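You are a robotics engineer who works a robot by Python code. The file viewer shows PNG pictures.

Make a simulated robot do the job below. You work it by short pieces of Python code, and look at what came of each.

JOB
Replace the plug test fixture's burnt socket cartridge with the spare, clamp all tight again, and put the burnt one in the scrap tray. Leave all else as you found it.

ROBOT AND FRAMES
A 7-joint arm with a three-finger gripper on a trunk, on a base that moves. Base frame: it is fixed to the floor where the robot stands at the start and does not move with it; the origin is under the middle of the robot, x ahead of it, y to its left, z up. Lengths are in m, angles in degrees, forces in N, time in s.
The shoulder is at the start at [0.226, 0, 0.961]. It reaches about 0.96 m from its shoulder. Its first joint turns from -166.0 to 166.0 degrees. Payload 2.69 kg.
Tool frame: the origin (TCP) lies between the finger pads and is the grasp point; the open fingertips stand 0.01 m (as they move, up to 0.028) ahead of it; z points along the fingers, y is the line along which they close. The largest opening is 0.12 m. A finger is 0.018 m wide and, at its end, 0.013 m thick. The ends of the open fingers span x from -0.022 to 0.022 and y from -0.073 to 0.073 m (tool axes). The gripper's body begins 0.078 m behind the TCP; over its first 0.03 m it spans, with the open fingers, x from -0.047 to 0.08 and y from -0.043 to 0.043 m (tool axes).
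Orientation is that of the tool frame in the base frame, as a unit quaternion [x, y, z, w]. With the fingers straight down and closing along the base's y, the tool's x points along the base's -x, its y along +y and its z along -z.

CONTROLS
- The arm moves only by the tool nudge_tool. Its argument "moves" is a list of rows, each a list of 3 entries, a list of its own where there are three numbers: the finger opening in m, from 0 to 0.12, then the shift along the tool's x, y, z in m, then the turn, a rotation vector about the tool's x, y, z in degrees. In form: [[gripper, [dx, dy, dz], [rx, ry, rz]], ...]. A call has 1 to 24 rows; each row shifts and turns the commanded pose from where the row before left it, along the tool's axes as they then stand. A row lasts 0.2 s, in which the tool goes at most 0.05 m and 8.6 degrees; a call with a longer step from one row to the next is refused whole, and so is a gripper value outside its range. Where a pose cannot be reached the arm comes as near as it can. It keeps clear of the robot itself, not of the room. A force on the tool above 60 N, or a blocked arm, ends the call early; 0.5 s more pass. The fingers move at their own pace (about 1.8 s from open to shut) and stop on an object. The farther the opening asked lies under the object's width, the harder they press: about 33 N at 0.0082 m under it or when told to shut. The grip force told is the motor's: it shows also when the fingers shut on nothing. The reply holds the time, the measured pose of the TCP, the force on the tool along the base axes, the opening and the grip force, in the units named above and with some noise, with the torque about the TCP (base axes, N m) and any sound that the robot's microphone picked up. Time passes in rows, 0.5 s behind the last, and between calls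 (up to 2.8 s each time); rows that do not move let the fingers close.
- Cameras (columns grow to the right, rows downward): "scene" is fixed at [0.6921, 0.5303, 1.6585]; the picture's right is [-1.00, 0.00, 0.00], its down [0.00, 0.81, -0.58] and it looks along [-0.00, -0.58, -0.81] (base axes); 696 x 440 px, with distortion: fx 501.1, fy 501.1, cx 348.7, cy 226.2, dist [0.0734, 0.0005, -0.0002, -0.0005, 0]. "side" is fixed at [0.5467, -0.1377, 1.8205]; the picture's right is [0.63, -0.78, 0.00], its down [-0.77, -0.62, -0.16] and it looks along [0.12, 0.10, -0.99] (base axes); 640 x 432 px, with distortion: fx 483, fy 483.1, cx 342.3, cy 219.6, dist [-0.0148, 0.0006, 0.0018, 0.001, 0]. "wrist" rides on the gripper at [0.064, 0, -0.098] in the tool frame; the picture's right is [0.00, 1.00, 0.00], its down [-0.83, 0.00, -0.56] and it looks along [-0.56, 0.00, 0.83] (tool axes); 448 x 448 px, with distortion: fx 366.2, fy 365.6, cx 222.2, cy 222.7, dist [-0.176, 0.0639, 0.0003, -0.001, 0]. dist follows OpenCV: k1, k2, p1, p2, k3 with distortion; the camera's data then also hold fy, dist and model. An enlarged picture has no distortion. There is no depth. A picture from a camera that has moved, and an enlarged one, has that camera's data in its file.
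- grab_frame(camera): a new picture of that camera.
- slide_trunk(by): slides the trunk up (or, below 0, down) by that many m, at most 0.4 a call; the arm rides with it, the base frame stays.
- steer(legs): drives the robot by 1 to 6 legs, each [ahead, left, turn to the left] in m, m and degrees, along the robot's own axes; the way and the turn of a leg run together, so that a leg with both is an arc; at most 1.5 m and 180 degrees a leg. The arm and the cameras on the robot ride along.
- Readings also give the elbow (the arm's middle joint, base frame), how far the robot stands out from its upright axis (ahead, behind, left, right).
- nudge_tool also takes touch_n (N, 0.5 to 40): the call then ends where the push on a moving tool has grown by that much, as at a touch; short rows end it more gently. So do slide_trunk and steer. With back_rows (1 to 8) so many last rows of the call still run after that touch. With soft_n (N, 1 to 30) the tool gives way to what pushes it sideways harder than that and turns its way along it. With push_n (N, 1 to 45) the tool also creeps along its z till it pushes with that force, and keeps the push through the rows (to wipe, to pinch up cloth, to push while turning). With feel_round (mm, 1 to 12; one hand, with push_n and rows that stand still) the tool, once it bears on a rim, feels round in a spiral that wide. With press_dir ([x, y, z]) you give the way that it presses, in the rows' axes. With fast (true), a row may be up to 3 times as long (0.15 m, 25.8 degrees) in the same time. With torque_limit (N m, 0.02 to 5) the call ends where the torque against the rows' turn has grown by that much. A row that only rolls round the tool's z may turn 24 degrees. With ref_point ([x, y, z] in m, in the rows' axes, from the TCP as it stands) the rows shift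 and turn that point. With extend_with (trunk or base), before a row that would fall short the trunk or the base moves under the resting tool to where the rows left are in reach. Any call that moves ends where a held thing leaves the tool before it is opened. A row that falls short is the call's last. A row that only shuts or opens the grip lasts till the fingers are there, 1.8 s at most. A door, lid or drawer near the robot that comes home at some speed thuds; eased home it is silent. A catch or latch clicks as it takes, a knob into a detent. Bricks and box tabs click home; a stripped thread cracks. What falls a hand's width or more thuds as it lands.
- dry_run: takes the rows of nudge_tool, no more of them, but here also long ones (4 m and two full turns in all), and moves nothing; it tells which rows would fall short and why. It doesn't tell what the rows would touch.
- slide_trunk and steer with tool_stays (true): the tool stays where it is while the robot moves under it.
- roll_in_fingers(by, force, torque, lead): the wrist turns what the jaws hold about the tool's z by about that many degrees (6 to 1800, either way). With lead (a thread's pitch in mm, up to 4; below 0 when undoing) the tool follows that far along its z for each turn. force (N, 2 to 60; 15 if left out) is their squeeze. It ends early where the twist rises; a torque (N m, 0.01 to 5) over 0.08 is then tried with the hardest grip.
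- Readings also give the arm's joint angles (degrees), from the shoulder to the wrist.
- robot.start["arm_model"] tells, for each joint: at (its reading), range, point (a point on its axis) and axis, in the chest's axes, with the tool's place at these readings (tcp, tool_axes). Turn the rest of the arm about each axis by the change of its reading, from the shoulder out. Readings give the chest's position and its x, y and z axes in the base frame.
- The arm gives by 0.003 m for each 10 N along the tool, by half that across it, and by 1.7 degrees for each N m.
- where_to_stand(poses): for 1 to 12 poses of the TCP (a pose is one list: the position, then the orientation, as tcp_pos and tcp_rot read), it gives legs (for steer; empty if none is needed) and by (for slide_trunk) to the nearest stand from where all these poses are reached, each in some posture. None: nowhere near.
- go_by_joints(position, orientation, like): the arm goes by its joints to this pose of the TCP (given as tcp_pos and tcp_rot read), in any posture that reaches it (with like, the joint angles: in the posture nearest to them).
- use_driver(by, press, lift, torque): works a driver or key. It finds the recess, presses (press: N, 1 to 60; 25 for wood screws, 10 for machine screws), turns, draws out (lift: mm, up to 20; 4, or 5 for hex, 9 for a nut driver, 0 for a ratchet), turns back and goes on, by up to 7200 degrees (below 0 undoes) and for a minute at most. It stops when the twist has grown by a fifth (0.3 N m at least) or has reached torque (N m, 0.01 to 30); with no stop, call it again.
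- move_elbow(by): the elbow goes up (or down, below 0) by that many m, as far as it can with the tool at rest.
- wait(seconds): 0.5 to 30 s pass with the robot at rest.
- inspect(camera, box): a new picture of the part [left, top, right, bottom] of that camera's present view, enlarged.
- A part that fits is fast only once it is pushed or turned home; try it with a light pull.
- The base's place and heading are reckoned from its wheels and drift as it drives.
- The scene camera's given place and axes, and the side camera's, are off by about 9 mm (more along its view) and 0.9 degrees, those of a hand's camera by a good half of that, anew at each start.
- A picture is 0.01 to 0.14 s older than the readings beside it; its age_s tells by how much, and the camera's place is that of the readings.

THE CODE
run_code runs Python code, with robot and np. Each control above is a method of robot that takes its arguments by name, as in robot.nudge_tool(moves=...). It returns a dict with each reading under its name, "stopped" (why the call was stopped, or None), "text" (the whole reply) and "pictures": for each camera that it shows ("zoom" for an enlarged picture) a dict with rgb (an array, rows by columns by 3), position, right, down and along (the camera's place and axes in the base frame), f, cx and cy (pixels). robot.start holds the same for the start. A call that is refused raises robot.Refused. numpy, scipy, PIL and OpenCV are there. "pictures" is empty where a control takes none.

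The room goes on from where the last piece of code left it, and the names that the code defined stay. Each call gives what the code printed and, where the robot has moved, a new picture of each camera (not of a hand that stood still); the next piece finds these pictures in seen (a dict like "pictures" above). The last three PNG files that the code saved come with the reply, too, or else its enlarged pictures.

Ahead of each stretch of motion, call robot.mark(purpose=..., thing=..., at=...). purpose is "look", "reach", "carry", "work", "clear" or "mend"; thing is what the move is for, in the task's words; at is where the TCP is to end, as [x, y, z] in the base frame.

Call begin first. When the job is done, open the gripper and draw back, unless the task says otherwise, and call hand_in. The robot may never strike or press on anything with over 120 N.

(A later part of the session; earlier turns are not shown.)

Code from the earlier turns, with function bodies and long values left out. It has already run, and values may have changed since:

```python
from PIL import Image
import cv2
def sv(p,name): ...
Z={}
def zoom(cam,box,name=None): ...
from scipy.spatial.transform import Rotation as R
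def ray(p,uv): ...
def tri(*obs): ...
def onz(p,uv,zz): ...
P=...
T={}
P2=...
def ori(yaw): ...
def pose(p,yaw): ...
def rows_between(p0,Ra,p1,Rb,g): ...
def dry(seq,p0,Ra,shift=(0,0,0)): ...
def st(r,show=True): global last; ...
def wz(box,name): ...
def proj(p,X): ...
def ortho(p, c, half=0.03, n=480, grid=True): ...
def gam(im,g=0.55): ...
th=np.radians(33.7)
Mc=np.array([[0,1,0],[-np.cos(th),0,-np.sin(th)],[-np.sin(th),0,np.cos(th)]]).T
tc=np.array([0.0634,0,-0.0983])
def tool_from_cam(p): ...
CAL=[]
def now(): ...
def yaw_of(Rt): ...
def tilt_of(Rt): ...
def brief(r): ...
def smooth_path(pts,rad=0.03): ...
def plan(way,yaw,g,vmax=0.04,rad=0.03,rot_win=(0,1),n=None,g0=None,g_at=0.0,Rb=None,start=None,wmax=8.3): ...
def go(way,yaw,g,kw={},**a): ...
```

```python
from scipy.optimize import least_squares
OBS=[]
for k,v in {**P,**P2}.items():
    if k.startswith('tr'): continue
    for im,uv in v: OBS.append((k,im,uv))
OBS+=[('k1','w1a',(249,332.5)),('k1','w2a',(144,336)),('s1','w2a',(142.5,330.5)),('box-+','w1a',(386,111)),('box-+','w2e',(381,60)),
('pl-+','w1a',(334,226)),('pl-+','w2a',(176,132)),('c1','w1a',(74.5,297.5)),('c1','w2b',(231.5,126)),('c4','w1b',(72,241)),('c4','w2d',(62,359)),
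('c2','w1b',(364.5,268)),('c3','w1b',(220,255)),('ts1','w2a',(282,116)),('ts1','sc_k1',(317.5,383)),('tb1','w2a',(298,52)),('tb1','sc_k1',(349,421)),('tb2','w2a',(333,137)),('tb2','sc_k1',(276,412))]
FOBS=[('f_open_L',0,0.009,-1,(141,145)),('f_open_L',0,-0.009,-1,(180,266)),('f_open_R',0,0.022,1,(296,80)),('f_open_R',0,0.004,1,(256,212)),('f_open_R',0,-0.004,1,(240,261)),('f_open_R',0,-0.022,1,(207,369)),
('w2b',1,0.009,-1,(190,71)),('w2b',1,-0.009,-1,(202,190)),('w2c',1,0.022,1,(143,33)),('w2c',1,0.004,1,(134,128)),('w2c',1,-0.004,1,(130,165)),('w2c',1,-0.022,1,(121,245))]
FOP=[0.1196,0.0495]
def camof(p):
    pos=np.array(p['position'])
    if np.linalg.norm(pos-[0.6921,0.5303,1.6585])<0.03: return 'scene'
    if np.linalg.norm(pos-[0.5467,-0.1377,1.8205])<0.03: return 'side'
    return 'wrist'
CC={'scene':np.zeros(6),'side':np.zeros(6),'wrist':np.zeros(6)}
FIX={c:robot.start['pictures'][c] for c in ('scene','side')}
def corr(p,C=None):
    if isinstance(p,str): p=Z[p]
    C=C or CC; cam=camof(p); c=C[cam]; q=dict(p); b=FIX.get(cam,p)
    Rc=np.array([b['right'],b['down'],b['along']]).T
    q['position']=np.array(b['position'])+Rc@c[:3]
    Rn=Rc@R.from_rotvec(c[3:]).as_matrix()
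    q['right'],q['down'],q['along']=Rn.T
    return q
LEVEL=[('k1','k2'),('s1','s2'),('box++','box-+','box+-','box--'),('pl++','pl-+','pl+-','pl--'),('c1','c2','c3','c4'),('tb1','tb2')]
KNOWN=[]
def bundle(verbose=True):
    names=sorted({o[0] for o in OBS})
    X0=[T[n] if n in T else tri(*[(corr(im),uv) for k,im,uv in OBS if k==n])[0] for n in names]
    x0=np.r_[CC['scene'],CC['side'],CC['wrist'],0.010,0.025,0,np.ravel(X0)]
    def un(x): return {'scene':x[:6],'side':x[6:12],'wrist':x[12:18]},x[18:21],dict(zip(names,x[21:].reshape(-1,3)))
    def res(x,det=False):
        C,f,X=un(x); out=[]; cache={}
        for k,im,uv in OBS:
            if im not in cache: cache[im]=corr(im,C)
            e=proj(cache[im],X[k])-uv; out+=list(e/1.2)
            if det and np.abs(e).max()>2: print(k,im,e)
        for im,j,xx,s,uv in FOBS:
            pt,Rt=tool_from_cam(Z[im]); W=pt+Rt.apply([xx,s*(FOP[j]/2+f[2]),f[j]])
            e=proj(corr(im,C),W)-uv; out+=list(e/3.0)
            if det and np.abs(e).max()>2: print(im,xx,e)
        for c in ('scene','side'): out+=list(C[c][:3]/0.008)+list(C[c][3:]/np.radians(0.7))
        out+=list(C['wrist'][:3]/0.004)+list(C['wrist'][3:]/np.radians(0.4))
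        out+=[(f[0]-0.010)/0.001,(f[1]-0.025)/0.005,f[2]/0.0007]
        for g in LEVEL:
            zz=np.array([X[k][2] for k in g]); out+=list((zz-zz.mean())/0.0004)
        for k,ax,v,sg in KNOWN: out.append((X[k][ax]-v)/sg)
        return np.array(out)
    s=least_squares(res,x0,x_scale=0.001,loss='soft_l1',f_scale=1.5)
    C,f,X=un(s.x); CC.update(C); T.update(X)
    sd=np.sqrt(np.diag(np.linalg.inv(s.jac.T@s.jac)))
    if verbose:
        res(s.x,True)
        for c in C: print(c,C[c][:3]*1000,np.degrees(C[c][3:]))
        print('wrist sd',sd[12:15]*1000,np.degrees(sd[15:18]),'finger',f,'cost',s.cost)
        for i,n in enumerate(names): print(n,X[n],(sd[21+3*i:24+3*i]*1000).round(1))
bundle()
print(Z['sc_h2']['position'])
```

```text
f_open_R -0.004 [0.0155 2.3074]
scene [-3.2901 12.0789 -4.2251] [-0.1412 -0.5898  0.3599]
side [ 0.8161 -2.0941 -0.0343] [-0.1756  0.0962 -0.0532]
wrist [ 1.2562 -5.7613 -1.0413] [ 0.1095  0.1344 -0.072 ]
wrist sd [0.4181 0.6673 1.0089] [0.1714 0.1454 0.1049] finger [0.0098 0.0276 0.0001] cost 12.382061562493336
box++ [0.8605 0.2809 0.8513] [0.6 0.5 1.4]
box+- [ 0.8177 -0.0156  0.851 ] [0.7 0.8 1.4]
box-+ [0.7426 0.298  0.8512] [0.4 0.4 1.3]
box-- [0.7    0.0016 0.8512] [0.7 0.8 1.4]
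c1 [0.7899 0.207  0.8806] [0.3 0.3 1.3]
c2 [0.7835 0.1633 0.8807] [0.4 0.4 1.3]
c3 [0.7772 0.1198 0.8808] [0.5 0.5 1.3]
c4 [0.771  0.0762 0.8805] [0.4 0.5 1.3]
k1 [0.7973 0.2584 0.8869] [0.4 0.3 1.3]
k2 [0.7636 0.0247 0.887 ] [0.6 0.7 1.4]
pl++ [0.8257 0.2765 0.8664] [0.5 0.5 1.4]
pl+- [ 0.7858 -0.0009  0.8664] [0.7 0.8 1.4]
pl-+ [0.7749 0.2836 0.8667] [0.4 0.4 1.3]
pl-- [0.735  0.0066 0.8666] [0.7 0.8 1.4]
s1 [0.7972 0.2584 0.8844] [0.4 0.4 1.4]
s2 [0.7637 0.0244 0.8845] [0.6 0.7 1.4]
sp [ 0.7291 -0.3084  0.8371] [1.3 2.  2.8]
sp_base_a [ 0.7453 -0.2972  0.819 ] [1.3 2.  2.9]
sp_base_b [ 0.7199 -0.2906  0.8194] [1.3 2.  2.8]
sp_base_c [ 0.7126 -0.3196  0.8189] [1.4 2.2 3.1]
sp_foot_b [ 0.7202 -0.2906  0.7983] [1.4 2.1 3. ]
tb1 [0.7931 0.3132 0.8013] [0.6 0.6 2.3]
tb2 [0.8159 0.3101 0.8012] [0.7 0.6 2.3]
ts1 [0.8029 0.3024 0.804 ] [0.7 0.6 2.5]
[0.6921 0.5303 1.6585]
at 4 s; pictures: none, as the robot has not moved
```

```python
p,Rt=now(); print(p,yaw_of(Rt),tilt_of(Rt))
k1=T['k1'].copy(); k2=T['k2'].copy()
robot.mark(purpose='reach',thing='clamp knob at socket 1',at=[k1[0],k1[1],0.901])
r=go([[k1[0],k1[1],0.94],[k1[0],k1[1],0.901]],-38.2,0.046,vmax=0.02,rad=0.015)
```

```text
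[0.7813 0.2533 0.974 ] -38.063431135067475 [ 0.2447 -0.0439]
rows 7
tcp_pos: [0.7978, 0.2594, 0.9018] | wrist_force: [0.2, -1.0, 0.7] | ft_torque: [-0.01, -0.02, 0.0] | opening: 0.0456 | gripper_force: 0.1 | joint angles: [14.7, 105.9, -77.4, 99.2, -71.6, 99.6, -53.8] | joints allow a turn about the tool's z of: [230.0, -120.0] | chest position: [0.31, -0.037, 0.9618]
   pose [0.7977 0.2593 0.9021] yaw -38.06 tilt [-0.3127 -0.3235] elbow [0.7511, -0.0933, 1.0657]
at 6 s; pictures: scene, wrist, side
```

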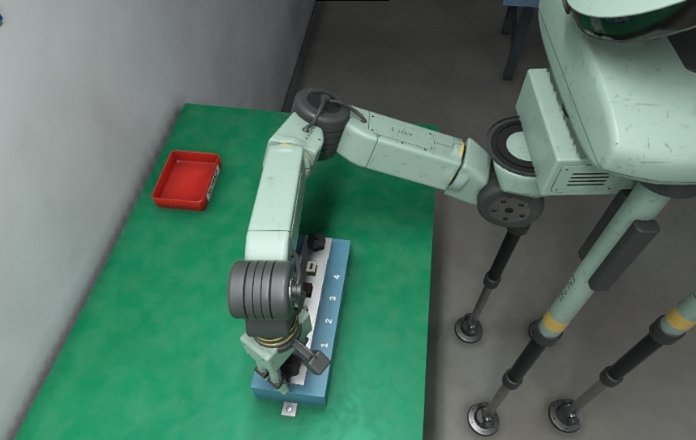

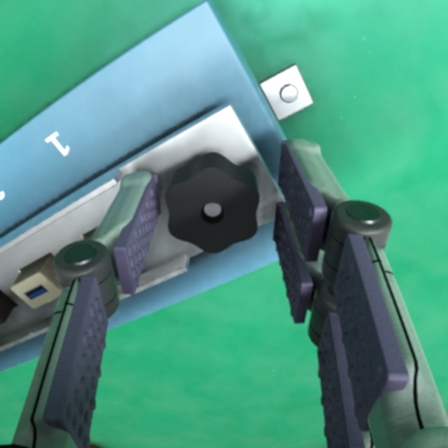

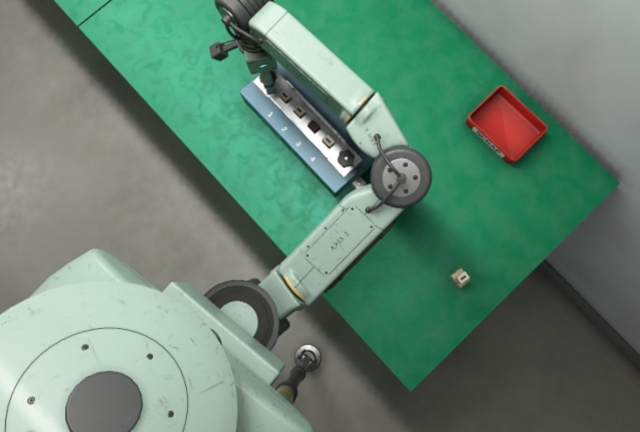

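```python
wz([140,130,300,290],'w3a'); wz([180,0,330,150],'w3b'); wz([0,200,150,350],'w3c')
for n,ks in (('w3a',['k1','s1']),('w3b',['pl-+','ts1','tb1','tb2','box-+']),('w3c',['c2'])):
    for k in ks: print(n,k,proj(corr(n),T[k]))
```

```text
w3a k1 [211.4692 229.2754]
w3a s1 [211.7976 219.0614]
w3b pl-+ [157.3644 320.4152]
w3b ts1 [316.7913 286.6113]
w3b tb1 [336.7326 202.8546]
w3b tb2 [383.1956 312.052 ]
w3b box-+ [92.4054 10.9025]
w3c c2 [127.1392 263.5468]
at 6 s; pictures: w3a.png, w3b.png, w3c.png
```

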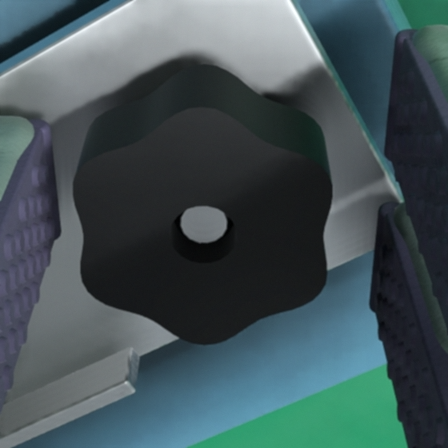

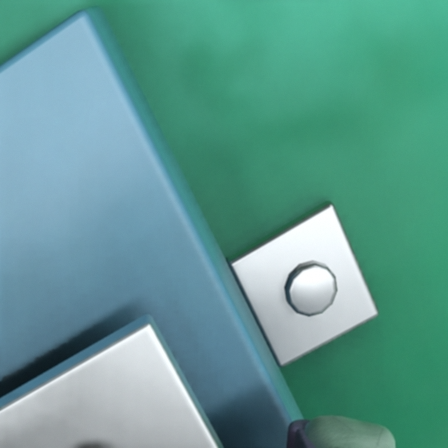

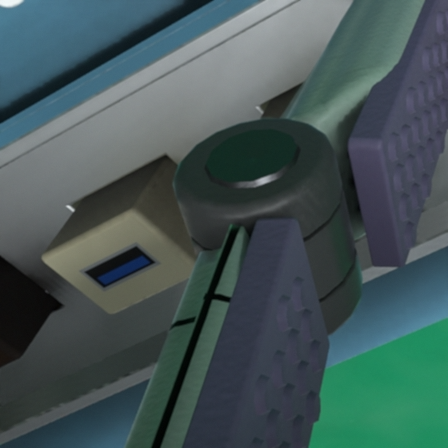

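```python
OBS+=[('k1','w3a',(204,234)),('s1','w3a',(204,224)),('pl-+','w3b',(150,323)),('ts1','w3b',(311,289)),('tb1','w3b',(331,205)),('tb2','w3b',(377,314)),('box-+','w3b',(85,12)),('c2','w3c',(119,266))]
def bundle(verbose=True,only=None):
    names=sorted({o[0] for o in OBS})
    vk=lambda im: tuple(np.round(Z[im]['position'],4))
    views=sorted({vk(im) for k,im,uv in OBS if camof(Z[im])=='wrist'}); nv=len(views)
    X0=[T[n] if n in T else tri(*[(corr(im),uv) for k,im,uv in OBS if k==n])[0] for n in names]
    x0=np.r_[CC['scene'],CC['side'],CC['wrist'],0.010,0.025,0,np.ravel(X0),np.zeros(3*nv)]
    def un(x): return {'scene':x[:6],'side':x[6:12],'wrist':x[12:18]},x[18:21],dict(zip(names,x[21:-3*nv].reshape(-1,3))),dict(zip(views,x[-3*nv:].reshape(-1,3)))
    FT={im:tool_from_cam(Z[im]) for im,*_ in FOBS}
    def res(x,det=False):
        C,f,X,V=un(x); out=[]; cache={}
        for k,im,uv in OBS:
            if im not in cache: cache[im]=(corr(im,C),V.get(vk(im),0))
            e=proj(cache[im][0],X[k]-cache[im][1])-uv; out+=list(e/1.0)
            if det and np.abs(e).max()>2: print(k,im,e)
        for im,j,xx,s,uv in FOBS:
            pt,Rt=FT[im]; W=pt+Rt.apply([xx,s*(FOP[j]/2+f[2]),f[j]])
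            e=proj(corr(im,C),W)-uv; out+=list(e/2.0)
            if det and np.abs(e).max()>2: print(im,xx,e)
        for c in ('scene','side'): out+=list(C[c][:3]/0.008)+list(C[c][3:]/np.radians(0.7))
        out+=list(C['wrist'][:3]/0.004)+list(C['wrist'][3:]/np.radians(0.4))
        out+=[(f[0]-0.010)/0.001,(f[1]-0.027)/0.002,f[2]/0.0007]
        out+=list(x[-3*nv:]/0.0006)
        for g in LEVEL:
            zz=np.array([X[k][2] for k in g]); out+=list((zz-zz.mean())/0.0004)
        for k,ax,v,sg in KNOWN: out.append((X[k][ax]-v)/sg)
        return np.array(out)
    s=least_squares(res,x0,x_scale=0.001,loss='soft_l1',f_scale=1.5)
    C,f,X,V=un(s.x); CC.update(C); T.update(X)
    sd=np.sqrt(np.diag(np.linalg.inv(s.jac.T@s.jac)))
    if verbose:
        res(s.x,True)
        for c in C: print(c,C[c][:3]*1000,np.degrees(C[c][3:]))
        print('wrist sd',sd[12:15]*1000,np.degrees(sd[15:18]),'finger',f,'cost',s.cost)
        for v in V: print('view',np.array(v),V[v]*1000)
        for i,n in enumerate(names):
            if only is None or n in only: print(n,X[n],(sd[21+3*i:24+3*i]*1000).round(1))
bundle()
def in_tool(im,uv,zz):
    W=onz(corr(im),uv,zz); pt,Rt=tool_from_cam(Z[im]); return W,Rt.inv().apply(W-pt)
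print(in_tool('w3a',(204,234),T['k1'][2]))
```

```text
f_open_R -0.004 [-0.0346  2.2831]
scene [-2.7453 12.933  -3.0257] [-0.0695 -0.5923  0.4732]
side [-1.1944 -3.1569 -0.0405] [-0.2422  0.1795  0.0263]
wrist [ 1.4334 -6.1702 -1.1351] [-0.0822  0.0662 -0.0574]
wrist sd [0.4207 0.621  0.8878] [0.1619 0.156  0.0925] finger [0.0097 0.0275 0.0001] cost 18.31057388887216
view [0.5299 0.2453 1.0676] [ 0.0904 -0.1521 -0.2327]
view [0.731  0.2925 1.0721] [-0.3496 -0.3031  0.3494]
view [0.7483 0.2989 1.0004] [ 0.2179  0.408  -0.0882]
box++ [0.8601 0.2803 0.8523] [0.9 0.6 1.4]
box+- [ 0.817  -0.0157  0.852 ] [1.  1.2 1.4]
box-+ [0.7425 0.2976 0.8522] [0.6 0.5 1.3]
box-- [0.6995 0.0018 0.8522] [0.8 1.1 1.4]
c1 [0.7895 0.2067 0.8817] [0.6 0.5 1.2]
c2 [0.783  0.1632 0.8818] [0.6 0.6 1.2]
c3 [0.7767 0.1198 0.8818] [0.7 0.7 1.3]
c4 [0.7705 0.0763 0.8816] [0.7 0.8 1.3]
k1 [0.7969 0.258  0.8879] [0.6 0.5 1.2]
k2 [0.763  0.0248 0.888 ] [0.8 1.  1.3]
pl++ [0.8253 0.276  0.8674] [0.7 0.5 1.3]
pl+- [ 0.7852 -0.0009  0.8674] [0.9 1.1 1.3]
pl-+ [0.7746 0.2832 0.8676] [0.6 0.5 1.3]
pl-- [0.7344 0.0068 0.8676] [0.8 1.1 1.3]
s1 [0.7969 0.258  0.8855] [0.6 0.5 1.3]
s2 [0.7631 0.0246 0.8855] [0.8 1.  1.3]
sp [ 0.7282 -0.308   0.8381] [1.4 2.5 2.5]
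sp_base_a [ 0.7444 -0.2969  0.8201] [1.4 2.5 2.6]
sp_base_b [ 0.719  -0.2902  0.8204] [1.4 2.5 2.6]
sp_base_c [ 0.7116 -0.3192  0.8199] [1.5 2.6 2.8]
sp_foot_b [ 0.7192 -0.2903  0.7993] [1.4 2.5 2.8]
tb1 [0.793  0.3124 0.8018] [0.8 0.6 2.1]
tb2 [0.8158 0.3092 0.8016] [0.9 0.6 2.1]
ts1 [0.8028 0.3015 0.8046] [0.9 0.6 2.3]
(array([0.7968, 0.2576, 0.8879]), array([-0.0004, -0.0018,  0.0142]))
at 6 s; pictures: none, as the robot has not moved
```

```python
def nud(rows,**kw):
    r=st(robot.nudge_tool(moves=[[float(g),[float(x) for x in d],[float(x) for x in w]] for g,d,w in rows],**kw),False); brief(r); return r
O=[0,0,0]
robot.mark(purpose='reach',thing='clamp knob at socket 1',at=[0.7968,0.2576,0.9015])
p,Rt=now()
r=nud([rows_between(p,Rt,[0.7968,0.2576,0.9015],ori(-38.2),0.038),[0.02,O,O]])
wz([140,130,300,290],'w4a')
```

```text
tcp_pos: [0.7977, 0.2569, 0.9022] | wrist_force: [0.3, 0.0, 0.1] | ft_torque: [-0.02, -0.06, -0.08] | opening: 0.0341 | gripper_force: 32.3 | joint angles: [15.5, 105.9, -77.1, 100.3, -71.9, 99.1, -53.0] | joints allow a turn about the tool's z of: [230.0, -120.0] | chest position: [0.31, -0.037, 0.9618]
   pose [0.7984 0.256  0.9009] yaw -38.69 tilt [0.1161 0.2439] elbow [0.7493, -0.0977, 1.0652]
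at 7 s; pictures: scene, wrist, side, w4a.png
```

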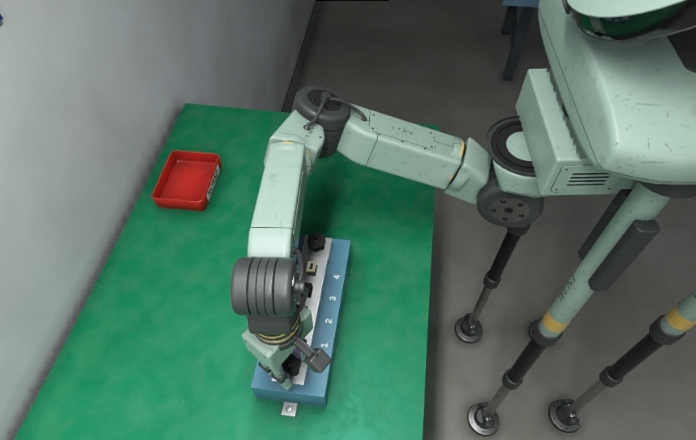

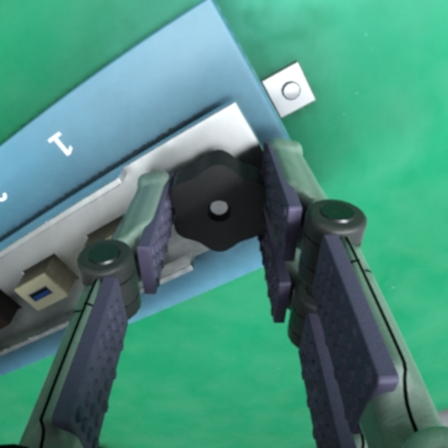

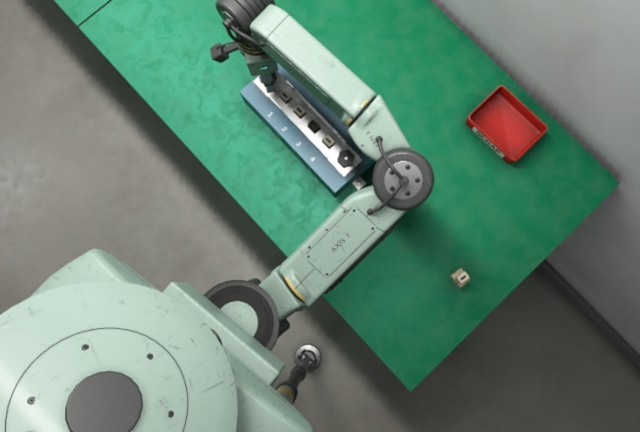

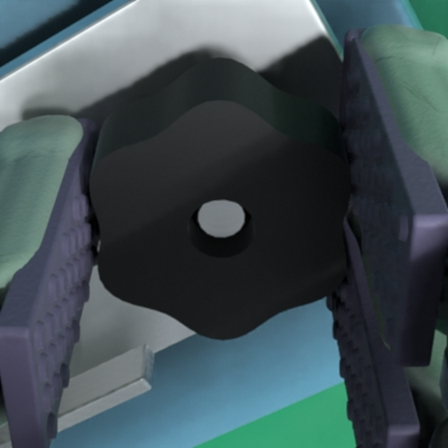

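```python
print(in_tool('w4a',(221,228),T['k1'][2]))
wz([180,0,330,150],'w4b'); wz([0,200,150,350],'w4c')
for n,ks in (('w4a',['k1','s1']),('w4b',['pl-+','ts1','tb1','tb2','box-+']),('w4c',['c2'])):
    for k in ks: print(n,k,proj(corr(n),T[k]))
for p,Rt,tp,tq in CAL: print(Rt.inv().apply(tp-p)*1000,(Rt.inv()*R.from_quat(tq)).as_rotvec(degrees=True))
```

```text
(array([0.7977, 0.2572, 0.8879]), array([0.0013, 0.0004, 0.013 ]))
w4a k1 [222.2406 220.5543]
w4a s1 [221.9092 210.5383]
w4b pl-+ [164.1025 304.1174]
w4b ts1 [319.4494 273.0119]
w4b tb1 [338.743  187.3614]
w4b tb2 [386.2651 297.8647]
w4b box-+ [ 93.7442 -12.7703]
w4c c2 [127.8741 267.9465]
[ 0.2012 -1.0935 -0.7589] [ 0.2586 -0.0718  0.2185]
[-0.0062  0.1803  0.2499] [-0.0106  0.167   0.2264]
[ 1.1073  0.2847 -1.2648] [-0.0995 -0.0565  0.2139]
at 7 s; pictures: w4b.png, w4c.png
```

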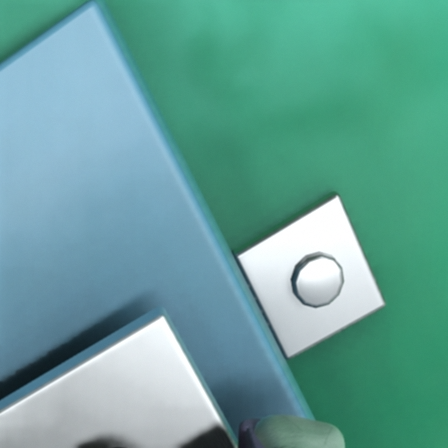

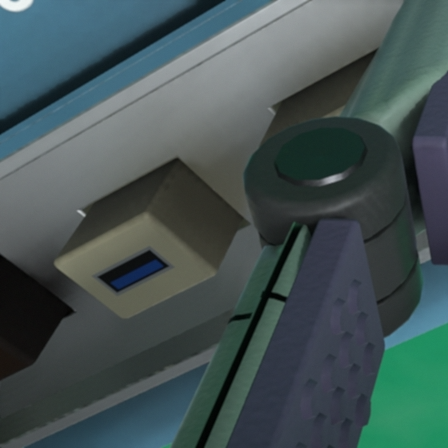

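```python
OBS+=[('k1','w4a',(221,228)),('s1','w4a',(221,218)),('pl-+','w4b',(162.5,316)),('ts1','w4b',(317.5,280)),('tb1','w4b',(336,195)),('tb2','w4b',(384.5,304)),('box-+','w4b',(93,2)),('c2','w4c',(133,271.5))]
# the given camera axes are rolled by 0.22 deg about the tool's z against tcp_rot
Mc=R.from_euler('z',-0.22,degrees=True).as_matrix()@np.array([[0,1,0],[-np.cos(th),0,-np.sin(th)],[-np.sin(th),0,np.cos(th)]]).T
vk=lambda im: tuple(np.round(Z[im]['position'],4))
VIEW={}
def meas_pose(im):
    z=Z[im]; p,Rt=tool_from_cam(z); Rq=R.from_quat(z['rot'])
    return (p+z['tcp'])/2,R.from_rotvec((Rq*Rt.inv()).as_rotvec()/2)*Rt
def wcam(im,pose,C=None):
    c=(C or CC)['wrist']; p,Rt=pose; q=dict(Z[im]); Rc=Rt.as_matrix()@Mc
    q['position']=p+Rt.apply(tc)+Rc@c[:3]; q['right'],q['down'],q['along']=(Rc@R.from_rotvec(c[3:]).as_matrix()).T
    return q
def addv(pose,v): return pose[0]+v[:3],R.from_rotvec(v[3:])*pose[1]
def vpose(im): return addv(meas_pose(im),VIEW.get(vk(im),np.zeros(6)))
def cam(im): return wcam(im,vpose(im)) if camof(Z[im])=='wrist' else corr(im)
VS=np.r_[[0.0005]*3,[np.radians(0.15)]*3]
def bundle(verbose=True,only=None):
    names=sorted({o[0] for o in OBS})
    wims={im for k,im,uv in OBS if camof(Z[im])=='wrist'}
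    views=sorted({vk(im) for im in wims}); nv=len(views); MP={im:meas_pose(im) for im in wims}
    X0=[T[n] if n in T else tri(*[(cam(im),uv) for k,im,uv in OBS if k==n])[0] for n in names]
    x0=np.r_[CC['scene'],CC['side'],CC['wrist'],0.010,0.027,0,np.ravel(X0),np.ravel([VIEW.get(v,np.zeros(6)) for v in views])]
    def un(x): return {'scene':x[:6],'side':x[6:12],'wrist':x[12:18]},x[18:21],dict(zip(names,x[21:-6*nv].reshape(-1,3))),dict(zip(views,x[-6*nv:].reshape(-1,6)))
    I=(np.zeros(3),R.identity())
    def res(x,det=False):
        C,f,X,V=un(x); out=[]; cache={}
        for k,im,uv in OBS:
            if im not in cache: cache[im]=wcam(im,addv(MP[im],V[vk(im)]),C) if im in wims else corr(im,C)
            e=proj(cache[im],X[k])-uv; out+=list(e/0.8)
            if det and np.abs(e).max()>2: print(k,im,e)
        cache={}
        for im,j,xx,s,uv in FOBS:
            if im not in cache: cache[im]=wcam(im,I,C)
            e=proj(cache[im],[xx,s*(FOP[j]/2+f[2]),f[j]])-uv; out+=list(e/2.0)
            if det and np.abs(e).max()>3: print(im,xx,e)
        for c in ('scene','side'): out+=list(C[c][:3]/0.008)+list(C[c][3:]/np.radians(0.7))
        out+=list(C['wrist'][:3]/0.004)+list(C['wrist'][3:]/np.radians(0.4))
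        out+=[(f[0]-0.010)/0.001,(f[1]-0.027)/0.002,f[2]/0.0007]
        out+=list((x[-6*nv:].reshape(-1,6)/VS).ravel())
        for g in LEVEL:
            zz=np.array([X[k][2] for k in g]); out+=list((zz-zz.mean())/0.0004)
        for k,ax,v,sg in KNOWN: out.append((X[k][ax]-v)/sg)
        return np.array(out)
    s=least_squares(res,x0,x_scale=0.001,loss='soft_l1',f_scale=1.5,max_nfev=15)
    C,f,X,V=un(s.x); CC.update(C); T.update(X); VIEW.update(V)
    sd=np.sqrt(np.diag(np.linalg.inv(s.jac.T@s.jac)))
    if verbose:
        res(s.x,True)
        for c in C: print(c,C[c][:3]*1000,np.degrees(C[c][3:]))
        print('wrist sd',sd[12:15]*1000,np.degrees(sd[15:18]),'finger',f,'cost',s.cost)
        for v in V: print('view',np.array(v),(V[v][:3]*1000).round(2),np.degrees(V[v][3:]).round(2))
        for i,n in enumerate(names):
            if only is None or n in only: print(n,X[n],(sd[21+3*i:24+3*i]*1000).round(1))
def in_tool(im,uv,zz):
    W=onz(cam(im),uv,zz); pt,Rt=vpose(im); return W,Rt.inv().apply(W-pt)
def pnp(obs):
    im0=obs[0][1]; MP=meas_pose(im0)
    f=lambda v: np.r_[np.ravel([proj(wcam(im,addv(MP,v)),T[k] if isinstance(k,str) else k)-uv for k,im,uv in obs])/1.0,v/VS]
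    s=least_squares(f,np.zeros(6),x_scale=0.001); VIEW[vk(im0)]=s.x
    p,Rt=vpose(im0); print('pnp',p,'yaw %.2f'%yaw_of(Rt),tilt_of(Rt),'corr',(s.x[:3]*1000).round(2),'res',s.fun[:-6].round(1)); return p,Rt
bundle(only=['k1','k2','s1','c3','sp','pl-+','tb1','box-+'])
for im,uv in (('w3a',(204,234)),('w4a',(221,228))):
    p,Rt=vpose(im); print(p,yaw_of(Rt),tilt_of(Rt),in_tool(im,uv,T['k1'][2]))
```

```text
scene [-4.151  13.3245 -3.3209] [-0.0174 -0.4735  0.5701]
side [-0.7014 -2.3241 -0.9225] [-0.2483  0.1537  0.1643]
wrist [ 1.1265 -6.1791 -1.0445] [-0.0874  0.0711  0.1007]
wrist sd [0.4221 0.6137 0.8856] [0.1568 0.1564 0.0938] finger [0.0098 0.0275 0.0001] cost 24.644078243039072
view [0.5299 0.2453 1.0676] [-0.03  0.02 -0.2 ] [-0.    0.06  0.01]
view [0.731  0.2925 1.0721] [ 0.18 -0.18  0.12] [ 0.02 -0.01 -0.03]
view [0.7483 0.2989 1.0004] [ 0.36 -0.11  0.01] [-0.01 -0.07  0.08]
view [0.7487 0.2952 0.9993] [-0.64  0.23  0.07] [-0.09  0.01 -0.02]
box-+ [0.7427 0.2972 0.8521] [0.5 0.4 1.2]
c3 [0.7765 0.119  0.8816] [0.6 0.7 1.2]
k1 [0.7971 0.2574 0.8877] [0.5 0.4 1.2]
k2 [0.7626 0.024  0.8879] [0.7 0.9 1.2]
pl-+ [0.7748 0.2827 0.8676] [0.5 0.3 1.2]
s1 [0.797  0.2574 0.8853] [0.5 0.4 1.2]
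sp [ 0.7268 -0.3089  0.8383] [1.5 2.3 2.3]
tb1 [0.7932 0.3119 0.8022] [0.7 0.4 1.8]
[0.798  0.2591 0.9019] -38.19789779194102 [-0.3027 -0.278 ] (array([0.7971, 0.2574, 0.8877]), array([-0.0004, -0.0018,  0.0142]))
[0.7973 0.2566 0.9016] -38.92473562461669 [0.1606 0.1725] (array([0.797 , 0.2574, 0.8877]), array([0.0007, 0.0004, 0.0139]))
at 7 s; pictures: none, as the robot has not moved
```

```python
robot.mark(purpose='work',thing='clamp knob at socket 1 (unscrew)',at=[0.7971,0.2574,0.906])
r=st(robot.roll_in_fingers(by=-720,force=20,torque=1.5,lead=-1.0),False); brief(r)
wz([140,130,300,290],'w5a')
```

```text
tcp_pos: [0.7966, 0.2572, 0.9114] | wrist_force: [-0.3, -0.3, 0.4] | mean force: [-0.04, -0.01, -1.09] | ft_torque: [-0.01, -0.02, 0.01] | opening: 0.075 | gripper_force: 0.0 | joint angles: [13.7, 104.8, -75.0, 98.7, -72.6, 102.8, -150.5] | chest position: [0.3114, -0.0387, 0.9601] | fingers rolled: -582.0 | strokes: 11
   pose [0.7973 0.2562 0.9119] yaw 59.13 tilt [-0.0731 -0.7184] elbow [0.755, -0.0863, 1.0624]
at 68 s; pictures: scene, wrist, side, w5a.png
```

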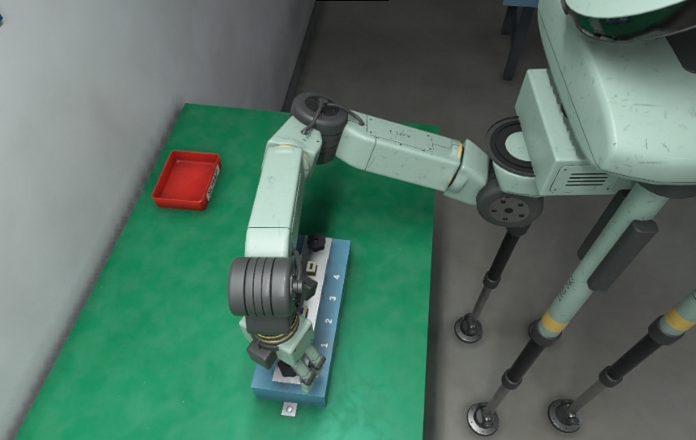

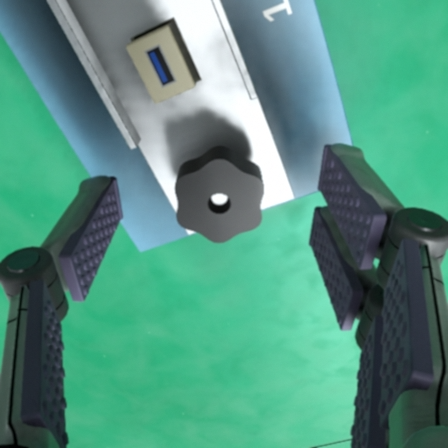

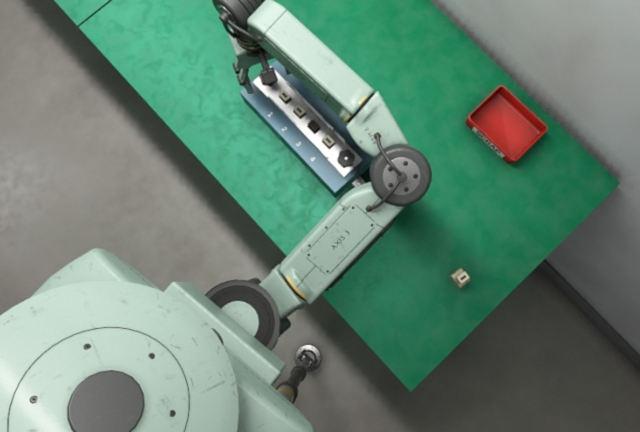

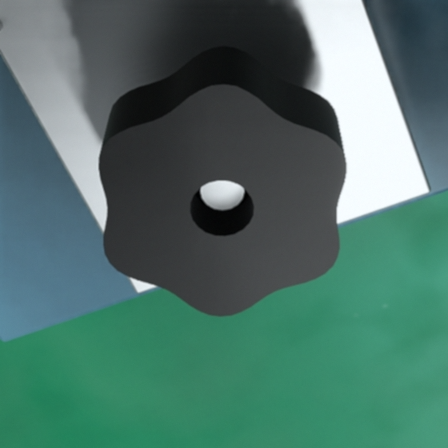

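```python
print(last['text'], last['stopped'])
wz([90,0,240,150],'w5b'); zoom('side',[238,52,318,122],'sd_k1b'); zoom('scene',[255,335,335,420],'sc_k1b')
for n,ks in (('w5a',['k1','s1','pl-+','pl++','box++']),('w5b',['c1'])):
    for k in ks: print(n,k,proj(cam(n),T[k]))
```

```text
clock: 67.9
tcp_pos: [0.7966, 0.2572, 0.9114]
tcp_rot: [-0.493, 0.87, -0.005, -0.005]
wrist_force: [-0.3, -0.3, 0.4]
mean force: [-0.04, -0.01, -1.09]
ft_torque: [-0.01, -0.02, 0.01]
opening: 0.075
gripper_force: 0.0
joint angles: [13.7, 104.8, -75.0, 98.7, -72.6, 102.8, -150.5]
elbow: [0.755, -0.0863, 1.0624]
trunk travel left (down, up): [-0.538, 0.075]
robot x, y, heading: [0.1863, -0.0362, -0.1]
stands out: [0.665, 0.306, 0.348, 0.306]
chest position: [0.3114, -0.0387, 0.9601]
chest axes: [[1.0, -0.0035, 0.0], [0.0035, 1.0, 0.0], [0.0, 0.0, 1.0]]
fingers rolled: -582.0
strokes: 11 None
w5a k1 [221.2039 200.05  ]
w5a s1 [221.6401 191.2968]
w5a pl-+ [423.0355 194.1302]
w5a pl++ [133.7321 292.862 ]
w5a box++ [  3.869  338.4356]
w5b c1 [216.5258 214.4038]
at 68 s; pictures: w5b.png, sd_k1b.png, sc_k1b.png
```

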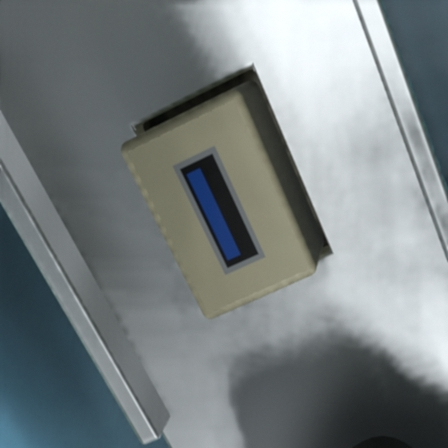

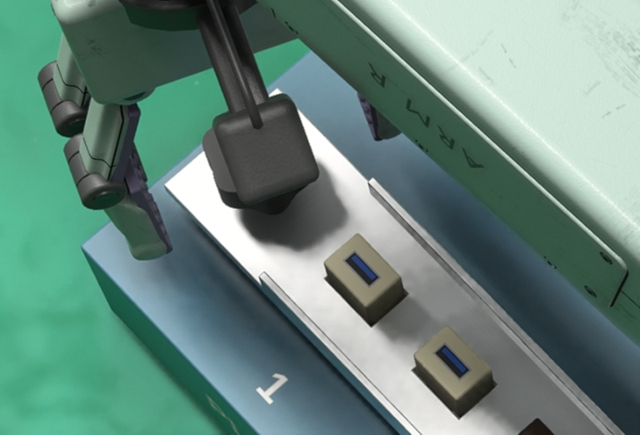

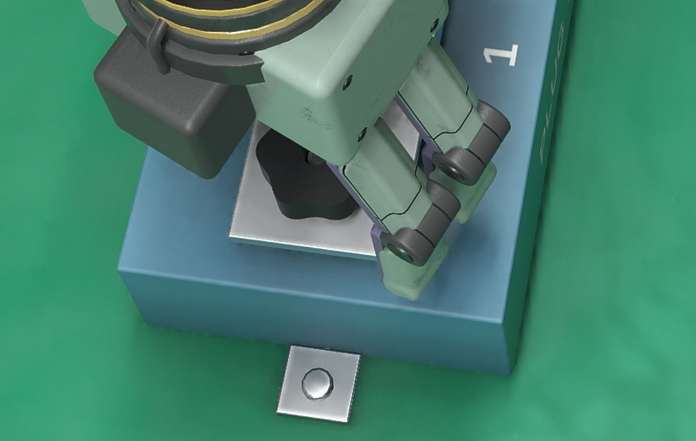

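```python
def crop(im,c,h=40,s=6,g=0.6):
    a=Z[im]['rgb']; x,y=int(c[0]),int(c[1])
    b=cv2.getRectSubPix(np.ascontiguousarray(a),(2*h+1,2*h+1),(x,y)); b=cv2.resize(gam(b,g),None,fx=s,fy=s,interpolation=cv2.INTER_CUBIC)
    for v in range(-h,h+1):
        q=int((v+h+0.5)*s)
        if (x+v)%10==0: cv2.line(b,(q,0),(q,10),(255,255,0),1); cv2.putText(b,str(x+v),(q-12,22),0,0.38,(255,255,0))
        if (y+v)%10==0: cv2.line(b,(0,q),(10,q),(255,255,0),1); cv2.putText(b,str(y+v),(12,q+4),0,0.38,(255,255,0))
    return b,(lambda uv:((np.asarray(uv)-[x-h,y-h]+0.5)*s-0.5))
def circ(c,r,n=40):
    a=np.linspace(0,2*np.pi,n); return np.asarray(c)+np.stack([r*np.cos(a),r*np.sin(a),0*a],1)
def dots(b,uvs,col=(255,0,0)):
    for u in uvs: cv2.circle(b,(int(round(u[0])),int(round(u[1]))),1,col,-1)
pp=pnp([('s1','w5a',(222,190)),('box++','w5a',(3,341)),('c1','w5b',(219,210))])
out=[]
for im,c,dz in (('w4a',(221,226),0),('w5a',(222,205),0.0024)):
    b,m=crop(im,c)
    dots(b,m(proj(cam(im),circ(T['s1'],0.003)))); dots(b,m(proj(cam(im),circ(T['k1']+[0,0,dz],0.004))),(0,255,0)); out.append(b)
Image.fromarray(np.hstack(out)).save('o.png')
```

```text
pnp [0.7974 0.257  0.9111] yaw 59.21 [-0.3127 -0.9074] corr [ 0.46  0.35 -0.5 ] res [ 0.9  0.4  0.2 -1.8 -1.   0.9]
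at 68 s; pictures: o.png
```

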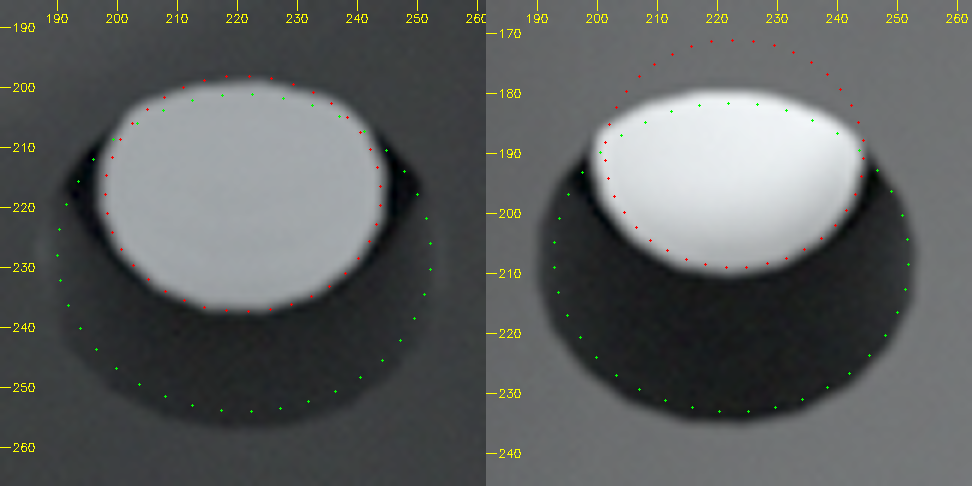

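```python
def meas():
    p,Rt=now(); Rq=R.from_quat(last['tcp_rot'])
    return (p+np.array(last['tcp_pos']))/2,R.from_rotvec((Rq*Rt.inv()).as_rotvec()/2)*Rt
def brief(r):
    p,Rt=meas()
    skip=('tcp_pos','tcp_rot','elbow','trunk travel','robot x','stands out','chest','joints allow')
    print(' | '.join(l for l in r['text'].split('\n') if not l.startswith(skip)))
    print('   meas',p,'yaw %.2f'%yaw_of(Rt),'tilt',tilt_of(Rt).round(2),' meas-cmd mm',((p-CMD[0])*1000).round(1),'elbow z',r['elbow'][2])
def nud(rows,quiet=False,**kw):
    global CMD
    rows=[[float(g),[float(x) for x in d],[float(x) for x in w]] for g,d,w in rows]
    r=st(robot.nudge_tool(moves=rows,**kw),False)
    p,Rt=CMD
    for g,d,w in rows: p=p+Rt.apply(d); Rt=Rt*R.from_rotvec(w,degrees=True)
    CMD=(p,Rt)
    if not quiet or r['stopped']: brief(r)
    if r['stopped'] or 'push_n' in kw or 'soft_n' in kw: CMD=meas()
    return r
def go(way,yaw,g,kw={},tail=[],head=[],**a):
    rows=list(head)+plan(way,yaw,g,start=CMD,**a)+list(tail)
    print('rows',len(rows))
    for i in range(0,len(rows),24):
        r=nud(rows[i:i+24],**kw)
        if r['stopped']: break
    return r
pm,Rm=meas()
CMD=((pm+pp[0])/2,Rm)
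robot.mark(purpose='work',thing='clamp knob at socket 1 (unscrew)',at=[0.797,0.2574,0.908])
first=rows_between(*CMD,[0.797,0.2574,0.910],ori(55),0.046)
back=[first]+[[0.046,[0,0,0.006/8],[0,0,22]]]*8
print(robot.dry_run(moves=back)['text'])
r=nud(back)
wz([140,130,300,290],'w6a')
```

```text
every row is in reach
clock: 70.3 | wrist_force: [1.8, 1.8, 6.4] | ft_torque: [-0.13, -0.18, 0.09] | opening: 0.0462 | gripper_force: 0.3 | joint angles: [15.8, 111.8, -81.2, 99.7, -67.3, 94.4, 27.2]
   meas [0.7974 0.2592 0.9067] yaw -120.85 tilt [ 0.4  -0.06]  meas-cmd mm [0.4 1.8 2.7] elbow z 1.1019
at 70 s; pictures: scene, wrist, side, w6a.png
```

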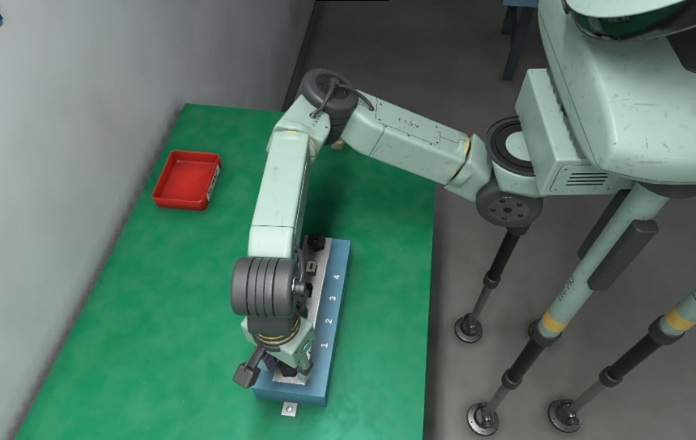

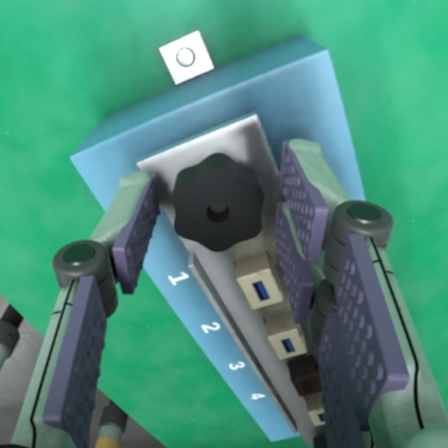

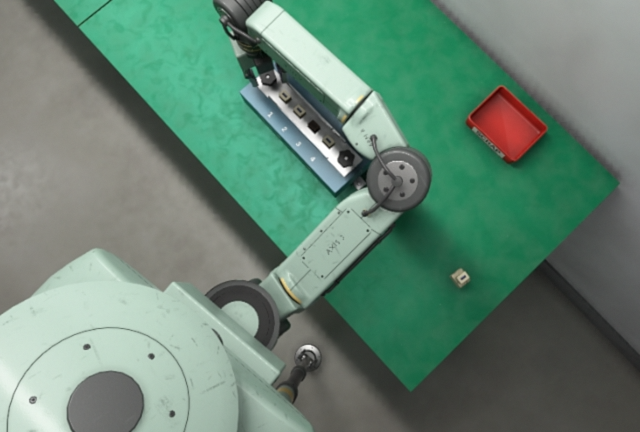

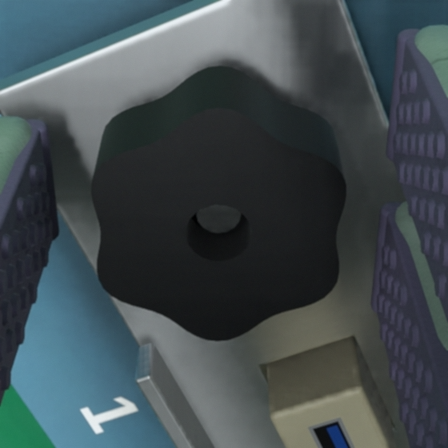

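```python
print(tri((cam('sc_k1'),(264.5,68.5)),(cam('sd_k1'),(372.5,179))))
print(tri((cam('sc_k1'),(419,89)),(cam('sd_k1'),(263.5,272))))
print(tri((cam('sc_k1'),(419,89)),(cam('sd_k1'),(263.5,272)),(cam('w6a'),(144,376))))
print(tri((cam('sc_k1'),(264.5,68.5)),(cam('sd_k1'),(372.5,179)),(cam('w4a'),(148,384))))
wz([120,20,340,240],'w6b'); wz([180,220,350,390],'w6c'); zoom('scene',[255,335,335,420],'sc_k1c')
for n,ks in (('w6a',['k1','s1']),('w6b',['pl-+','pl++','box++','tb1','tb2','ts1']),('w6c',['c1','c2'])):
    for k in ks: print(n,k,proj(cam(n),T[k]))
```

```text
(array([0.8169, 0.2258, 0.8761]), [0.4, 0.4])
(array([0.7688, 0.2331, 0.8764]), [0.3, 0.3])
(array([0.7684, 0.2332, 0.877 ]), [0.2, 0.7, 0.5])
(array([0.8171, 0.2259, 0.8766]), [0.6, 0.3, 0.5])
w6a k1 [222.0057 223.42  ]
w6a s1 [221.6959 214.2217]
w6b pl-+ [ 48.1772 297.1315]
w6b pl++ [279.3552 202.4229]
w6b box++ [419.6873  70.1476]
w6b tb1 [80.4573 70.4547]
w6b tb2 [160.6854  31.4822]
w6b ts1 [134.1954  90.5193]
w6c c1 [210.963  178.1122]
w6c c2 [278.7966 320.174 ]
at 70 s; pictures: w6b.png, w6c.png, sc_k1c.png
```

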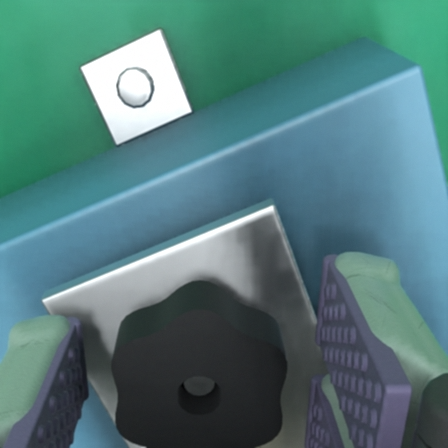

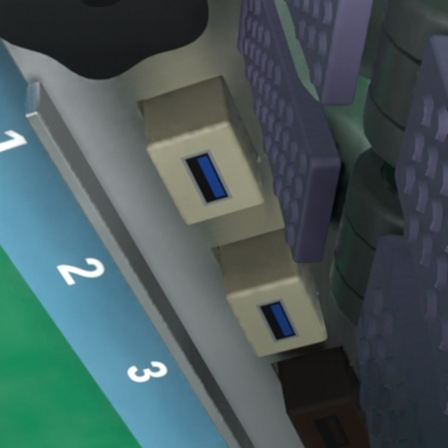

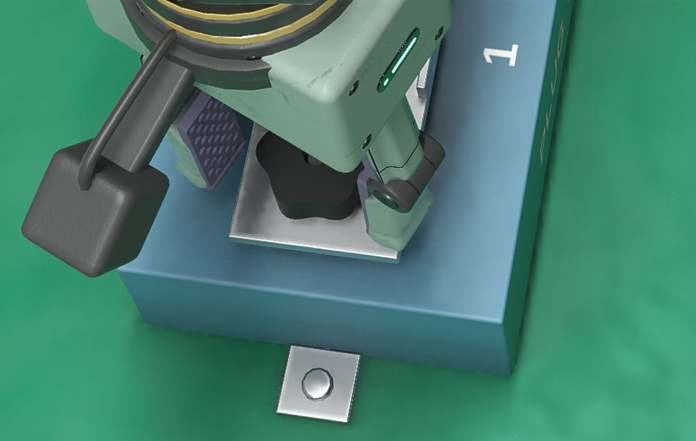

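```python
OBS+=[('box++','w6b',(421,66)),('tb1','w6b',(81,67)),('tb2','w6b',(162,29)),('ts1','w6b',(135.5,87)),('s1','w6a',(218.5,212.5)),('s1','w5a',(222,190)),('box++','w5a',(3,341))]
OBS+=[('rib++','sc_k1',(264.5,68.5)),('rib++','sd_k1',(372.5,179)),('rib-+','sc_k1',(419,89)),('rib-+','sd_k1',(263.5,272))]
bundle(only=['k1','k2','s1','s2','c3','sp','pl-+','tb1','box-+','rib++','rib-+'])
for im in ('w3a','w4a','w5a','w6a'):
    p,Rt=vpose(im); print(im,p,yaw_of(Rt),tilt_of(Rt),Rt.inv().apply(T['s1']-p))
print(tri((cam('w6b'),(273,205)),(cam('sc_k1c'),(230,236)),(cam('w5a'),(138,293))),T['pl++'])
```

```text
scene [-2.407  11.7038 -4.0842] [-0.1116 -0.5845  0.5975]
side [-1.7166  0.9035 -0.3807] [-0.0563  0.2247  0.1103]
wrist [ 1.2814 -6.1938 -0.9013] [-0.1009  0.0173  0.0778]
wrist sd [0.3177 0.5858 0.8467] [0.1359 0.117  0.0893] finger [0.0098 0.0274 0.    ] cost 30.57340344973738
view [0.5299 0.2453 1.0676] [-0.09  0.08 -0.15] [0.01 0.05 0.01]
view [0.731  0.2925 1.0721] [ 0.14 -0.07  0.12] [ 0.01 -0.02 -0.02]
view [0.7483 0.2989 1.0004] [ 0.29 -0.09  0.06] [-0.01 -0.08  0.08]
view [0.7487 0.2952 0.9993] [-0.71  0.26  0.11] [-0.11  0.01 -0.03]
view [0.7649 0.203  1.0109] [ 0.12  0.18 -0.04] [-0.03  0.07 -0.03]
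view [0.8307 0.3138 1.0046] [ 0.08 -0.45 -0.1 ] [0.   0.06 0.06]
box-+ [0.7427 0.2971 0.8521] [0.3 0.3 1.1]
c3 [0.7766 0.119  0.8816] [0.5 0.5 1.1]
k1 [0.7971 0.2574 0.8878] [0.3 0.3 1.1]
k2 [0.7626 0.0239 0.8879] [0.6 0.8 1.1]
pl-+ [0.7748 0.2827 0.8676] [0.3 0.3 1.1]
rib++ [0.817  0.2259 0.8763] [0.4 0.4 1.2]
rib-+ [0.7688 0.2331 0.8764] [0.4 0.4 1.2]
s1 [0.797  0.2574 0.8854] [0.3 0.3 1. ]
s2 [0.7628 0.0237 0.8854] [0.6 0.8 1.1]
sp [ 0.7272 -0.3089  0.8381] [1.4 2.  2. ]
tb1 [0.7934 0.3119 0.8011] [0.4 0.4 1.3]
w3a [0.798  0.2591 0.902 ] -38.199183200188315 [-0.2969 -0.2826] [-0.0003 -0.0018  0.0166]
w4a [0.7973 0.2566 0.9017] -38.92793068499523 [0.1634 0.1593] [0.0008 0.0004 0.0163]
w5a [0.7971 0.2569 0.9116] 59.07085010462822 [-0.2116 -0.7844] [-0.0008  0.0005  0.0262]
w6a [0.7975 0.2587 0.9066] -120.7943202296329 [ 0.3406 -0.0611] [-0.0014  0.0001  0.0212]
(array([0.8244, 0.2754, 0.8681]), [0.1, 0.1, 0.1]) [0.8256 0.2755 0.8673]
at 70 s; pictures: none, as the robot has not moved
```

```python
PITCH=0.0015
GK=0.027; GO=0.044
turned={'k1':577.0,'k2':0.0}
def undo_stroke(pull=0.0012,head=[]):
    rows=list(head)+[[GK,O,O]]+[[GK,[0,0,-PITCH/16-(pull/2 if i>=6 else 0)],[0,0,-22.5]] for i in range(8)]
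    return nud(rows)
def back_rows(dz,sign=1,g=GO):
    return [[g,O,O]]+[[g,[0,0,dz/8],[0,0,22.5*sign]]]*8
r=undo_stroke(head=[[0.042,[0,0,-0.0045],O]]); turned['k1']+=180
wz([140,130,300,290],'w7a')
```

```text
clock: 73.1 | wrist_force: [-1.3, -2.5, 0.1] | ft_torque: [-0.17, -0.04, -0.05] | opening: 0.034 | gripper_force: 19.2 | joint angles: [13.8, 103.1, -73.9, 99.4, -73.9, 103.4, -149.9]
   meas [0.7966 0.2576 0.9097] yaw 59.09 tilt [-0.12 -0.09]  meas-cmd mm [-0.4  0.2 -0.8] elbow z 1.0513
at 73 s; pictures: scene, wrist, side, w7a.png
```

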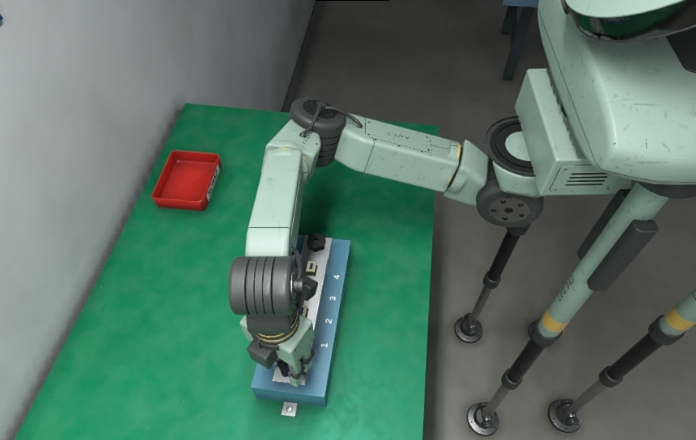

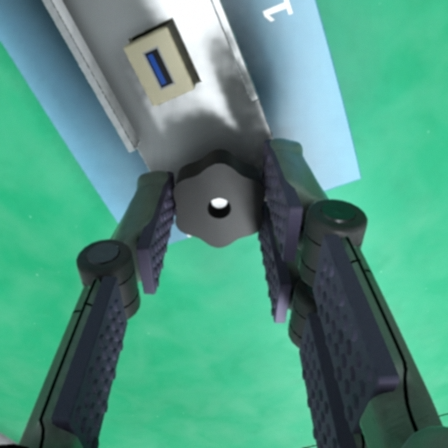

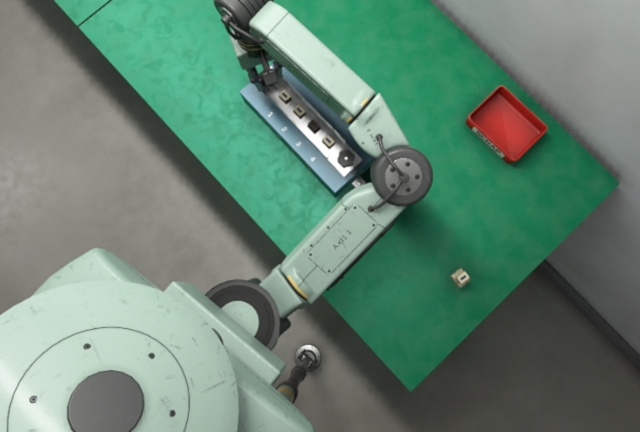

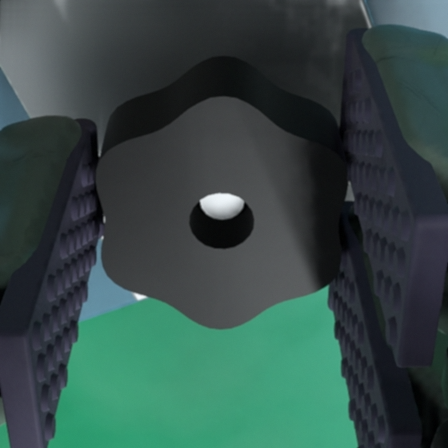

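```python
r=nud([[GK,[0,0,-0.002],O]])
wz([140,130,300,290],'w8a')
```

```text
clock: 73.4 | wrist_force: [-1.2, -2.9, -1.4] | ft_torque: [-0.05, 0.01, -0.01] | opening: 0.034 | gripper_force: 19.5 | joint angles: [13.6, 103.2, -74.0, 99.2, -73.8, 103.6, -150.2]
   meas [0.7972 0.2581 0.9097] yaw 59.37 tilt [-0.21 -0.36]  meas-cmd mm [ 0.2  0.7 -2.7] elbow z 1.0531
at 73 s; pictures: scene, wrist, side, w8a.png
```

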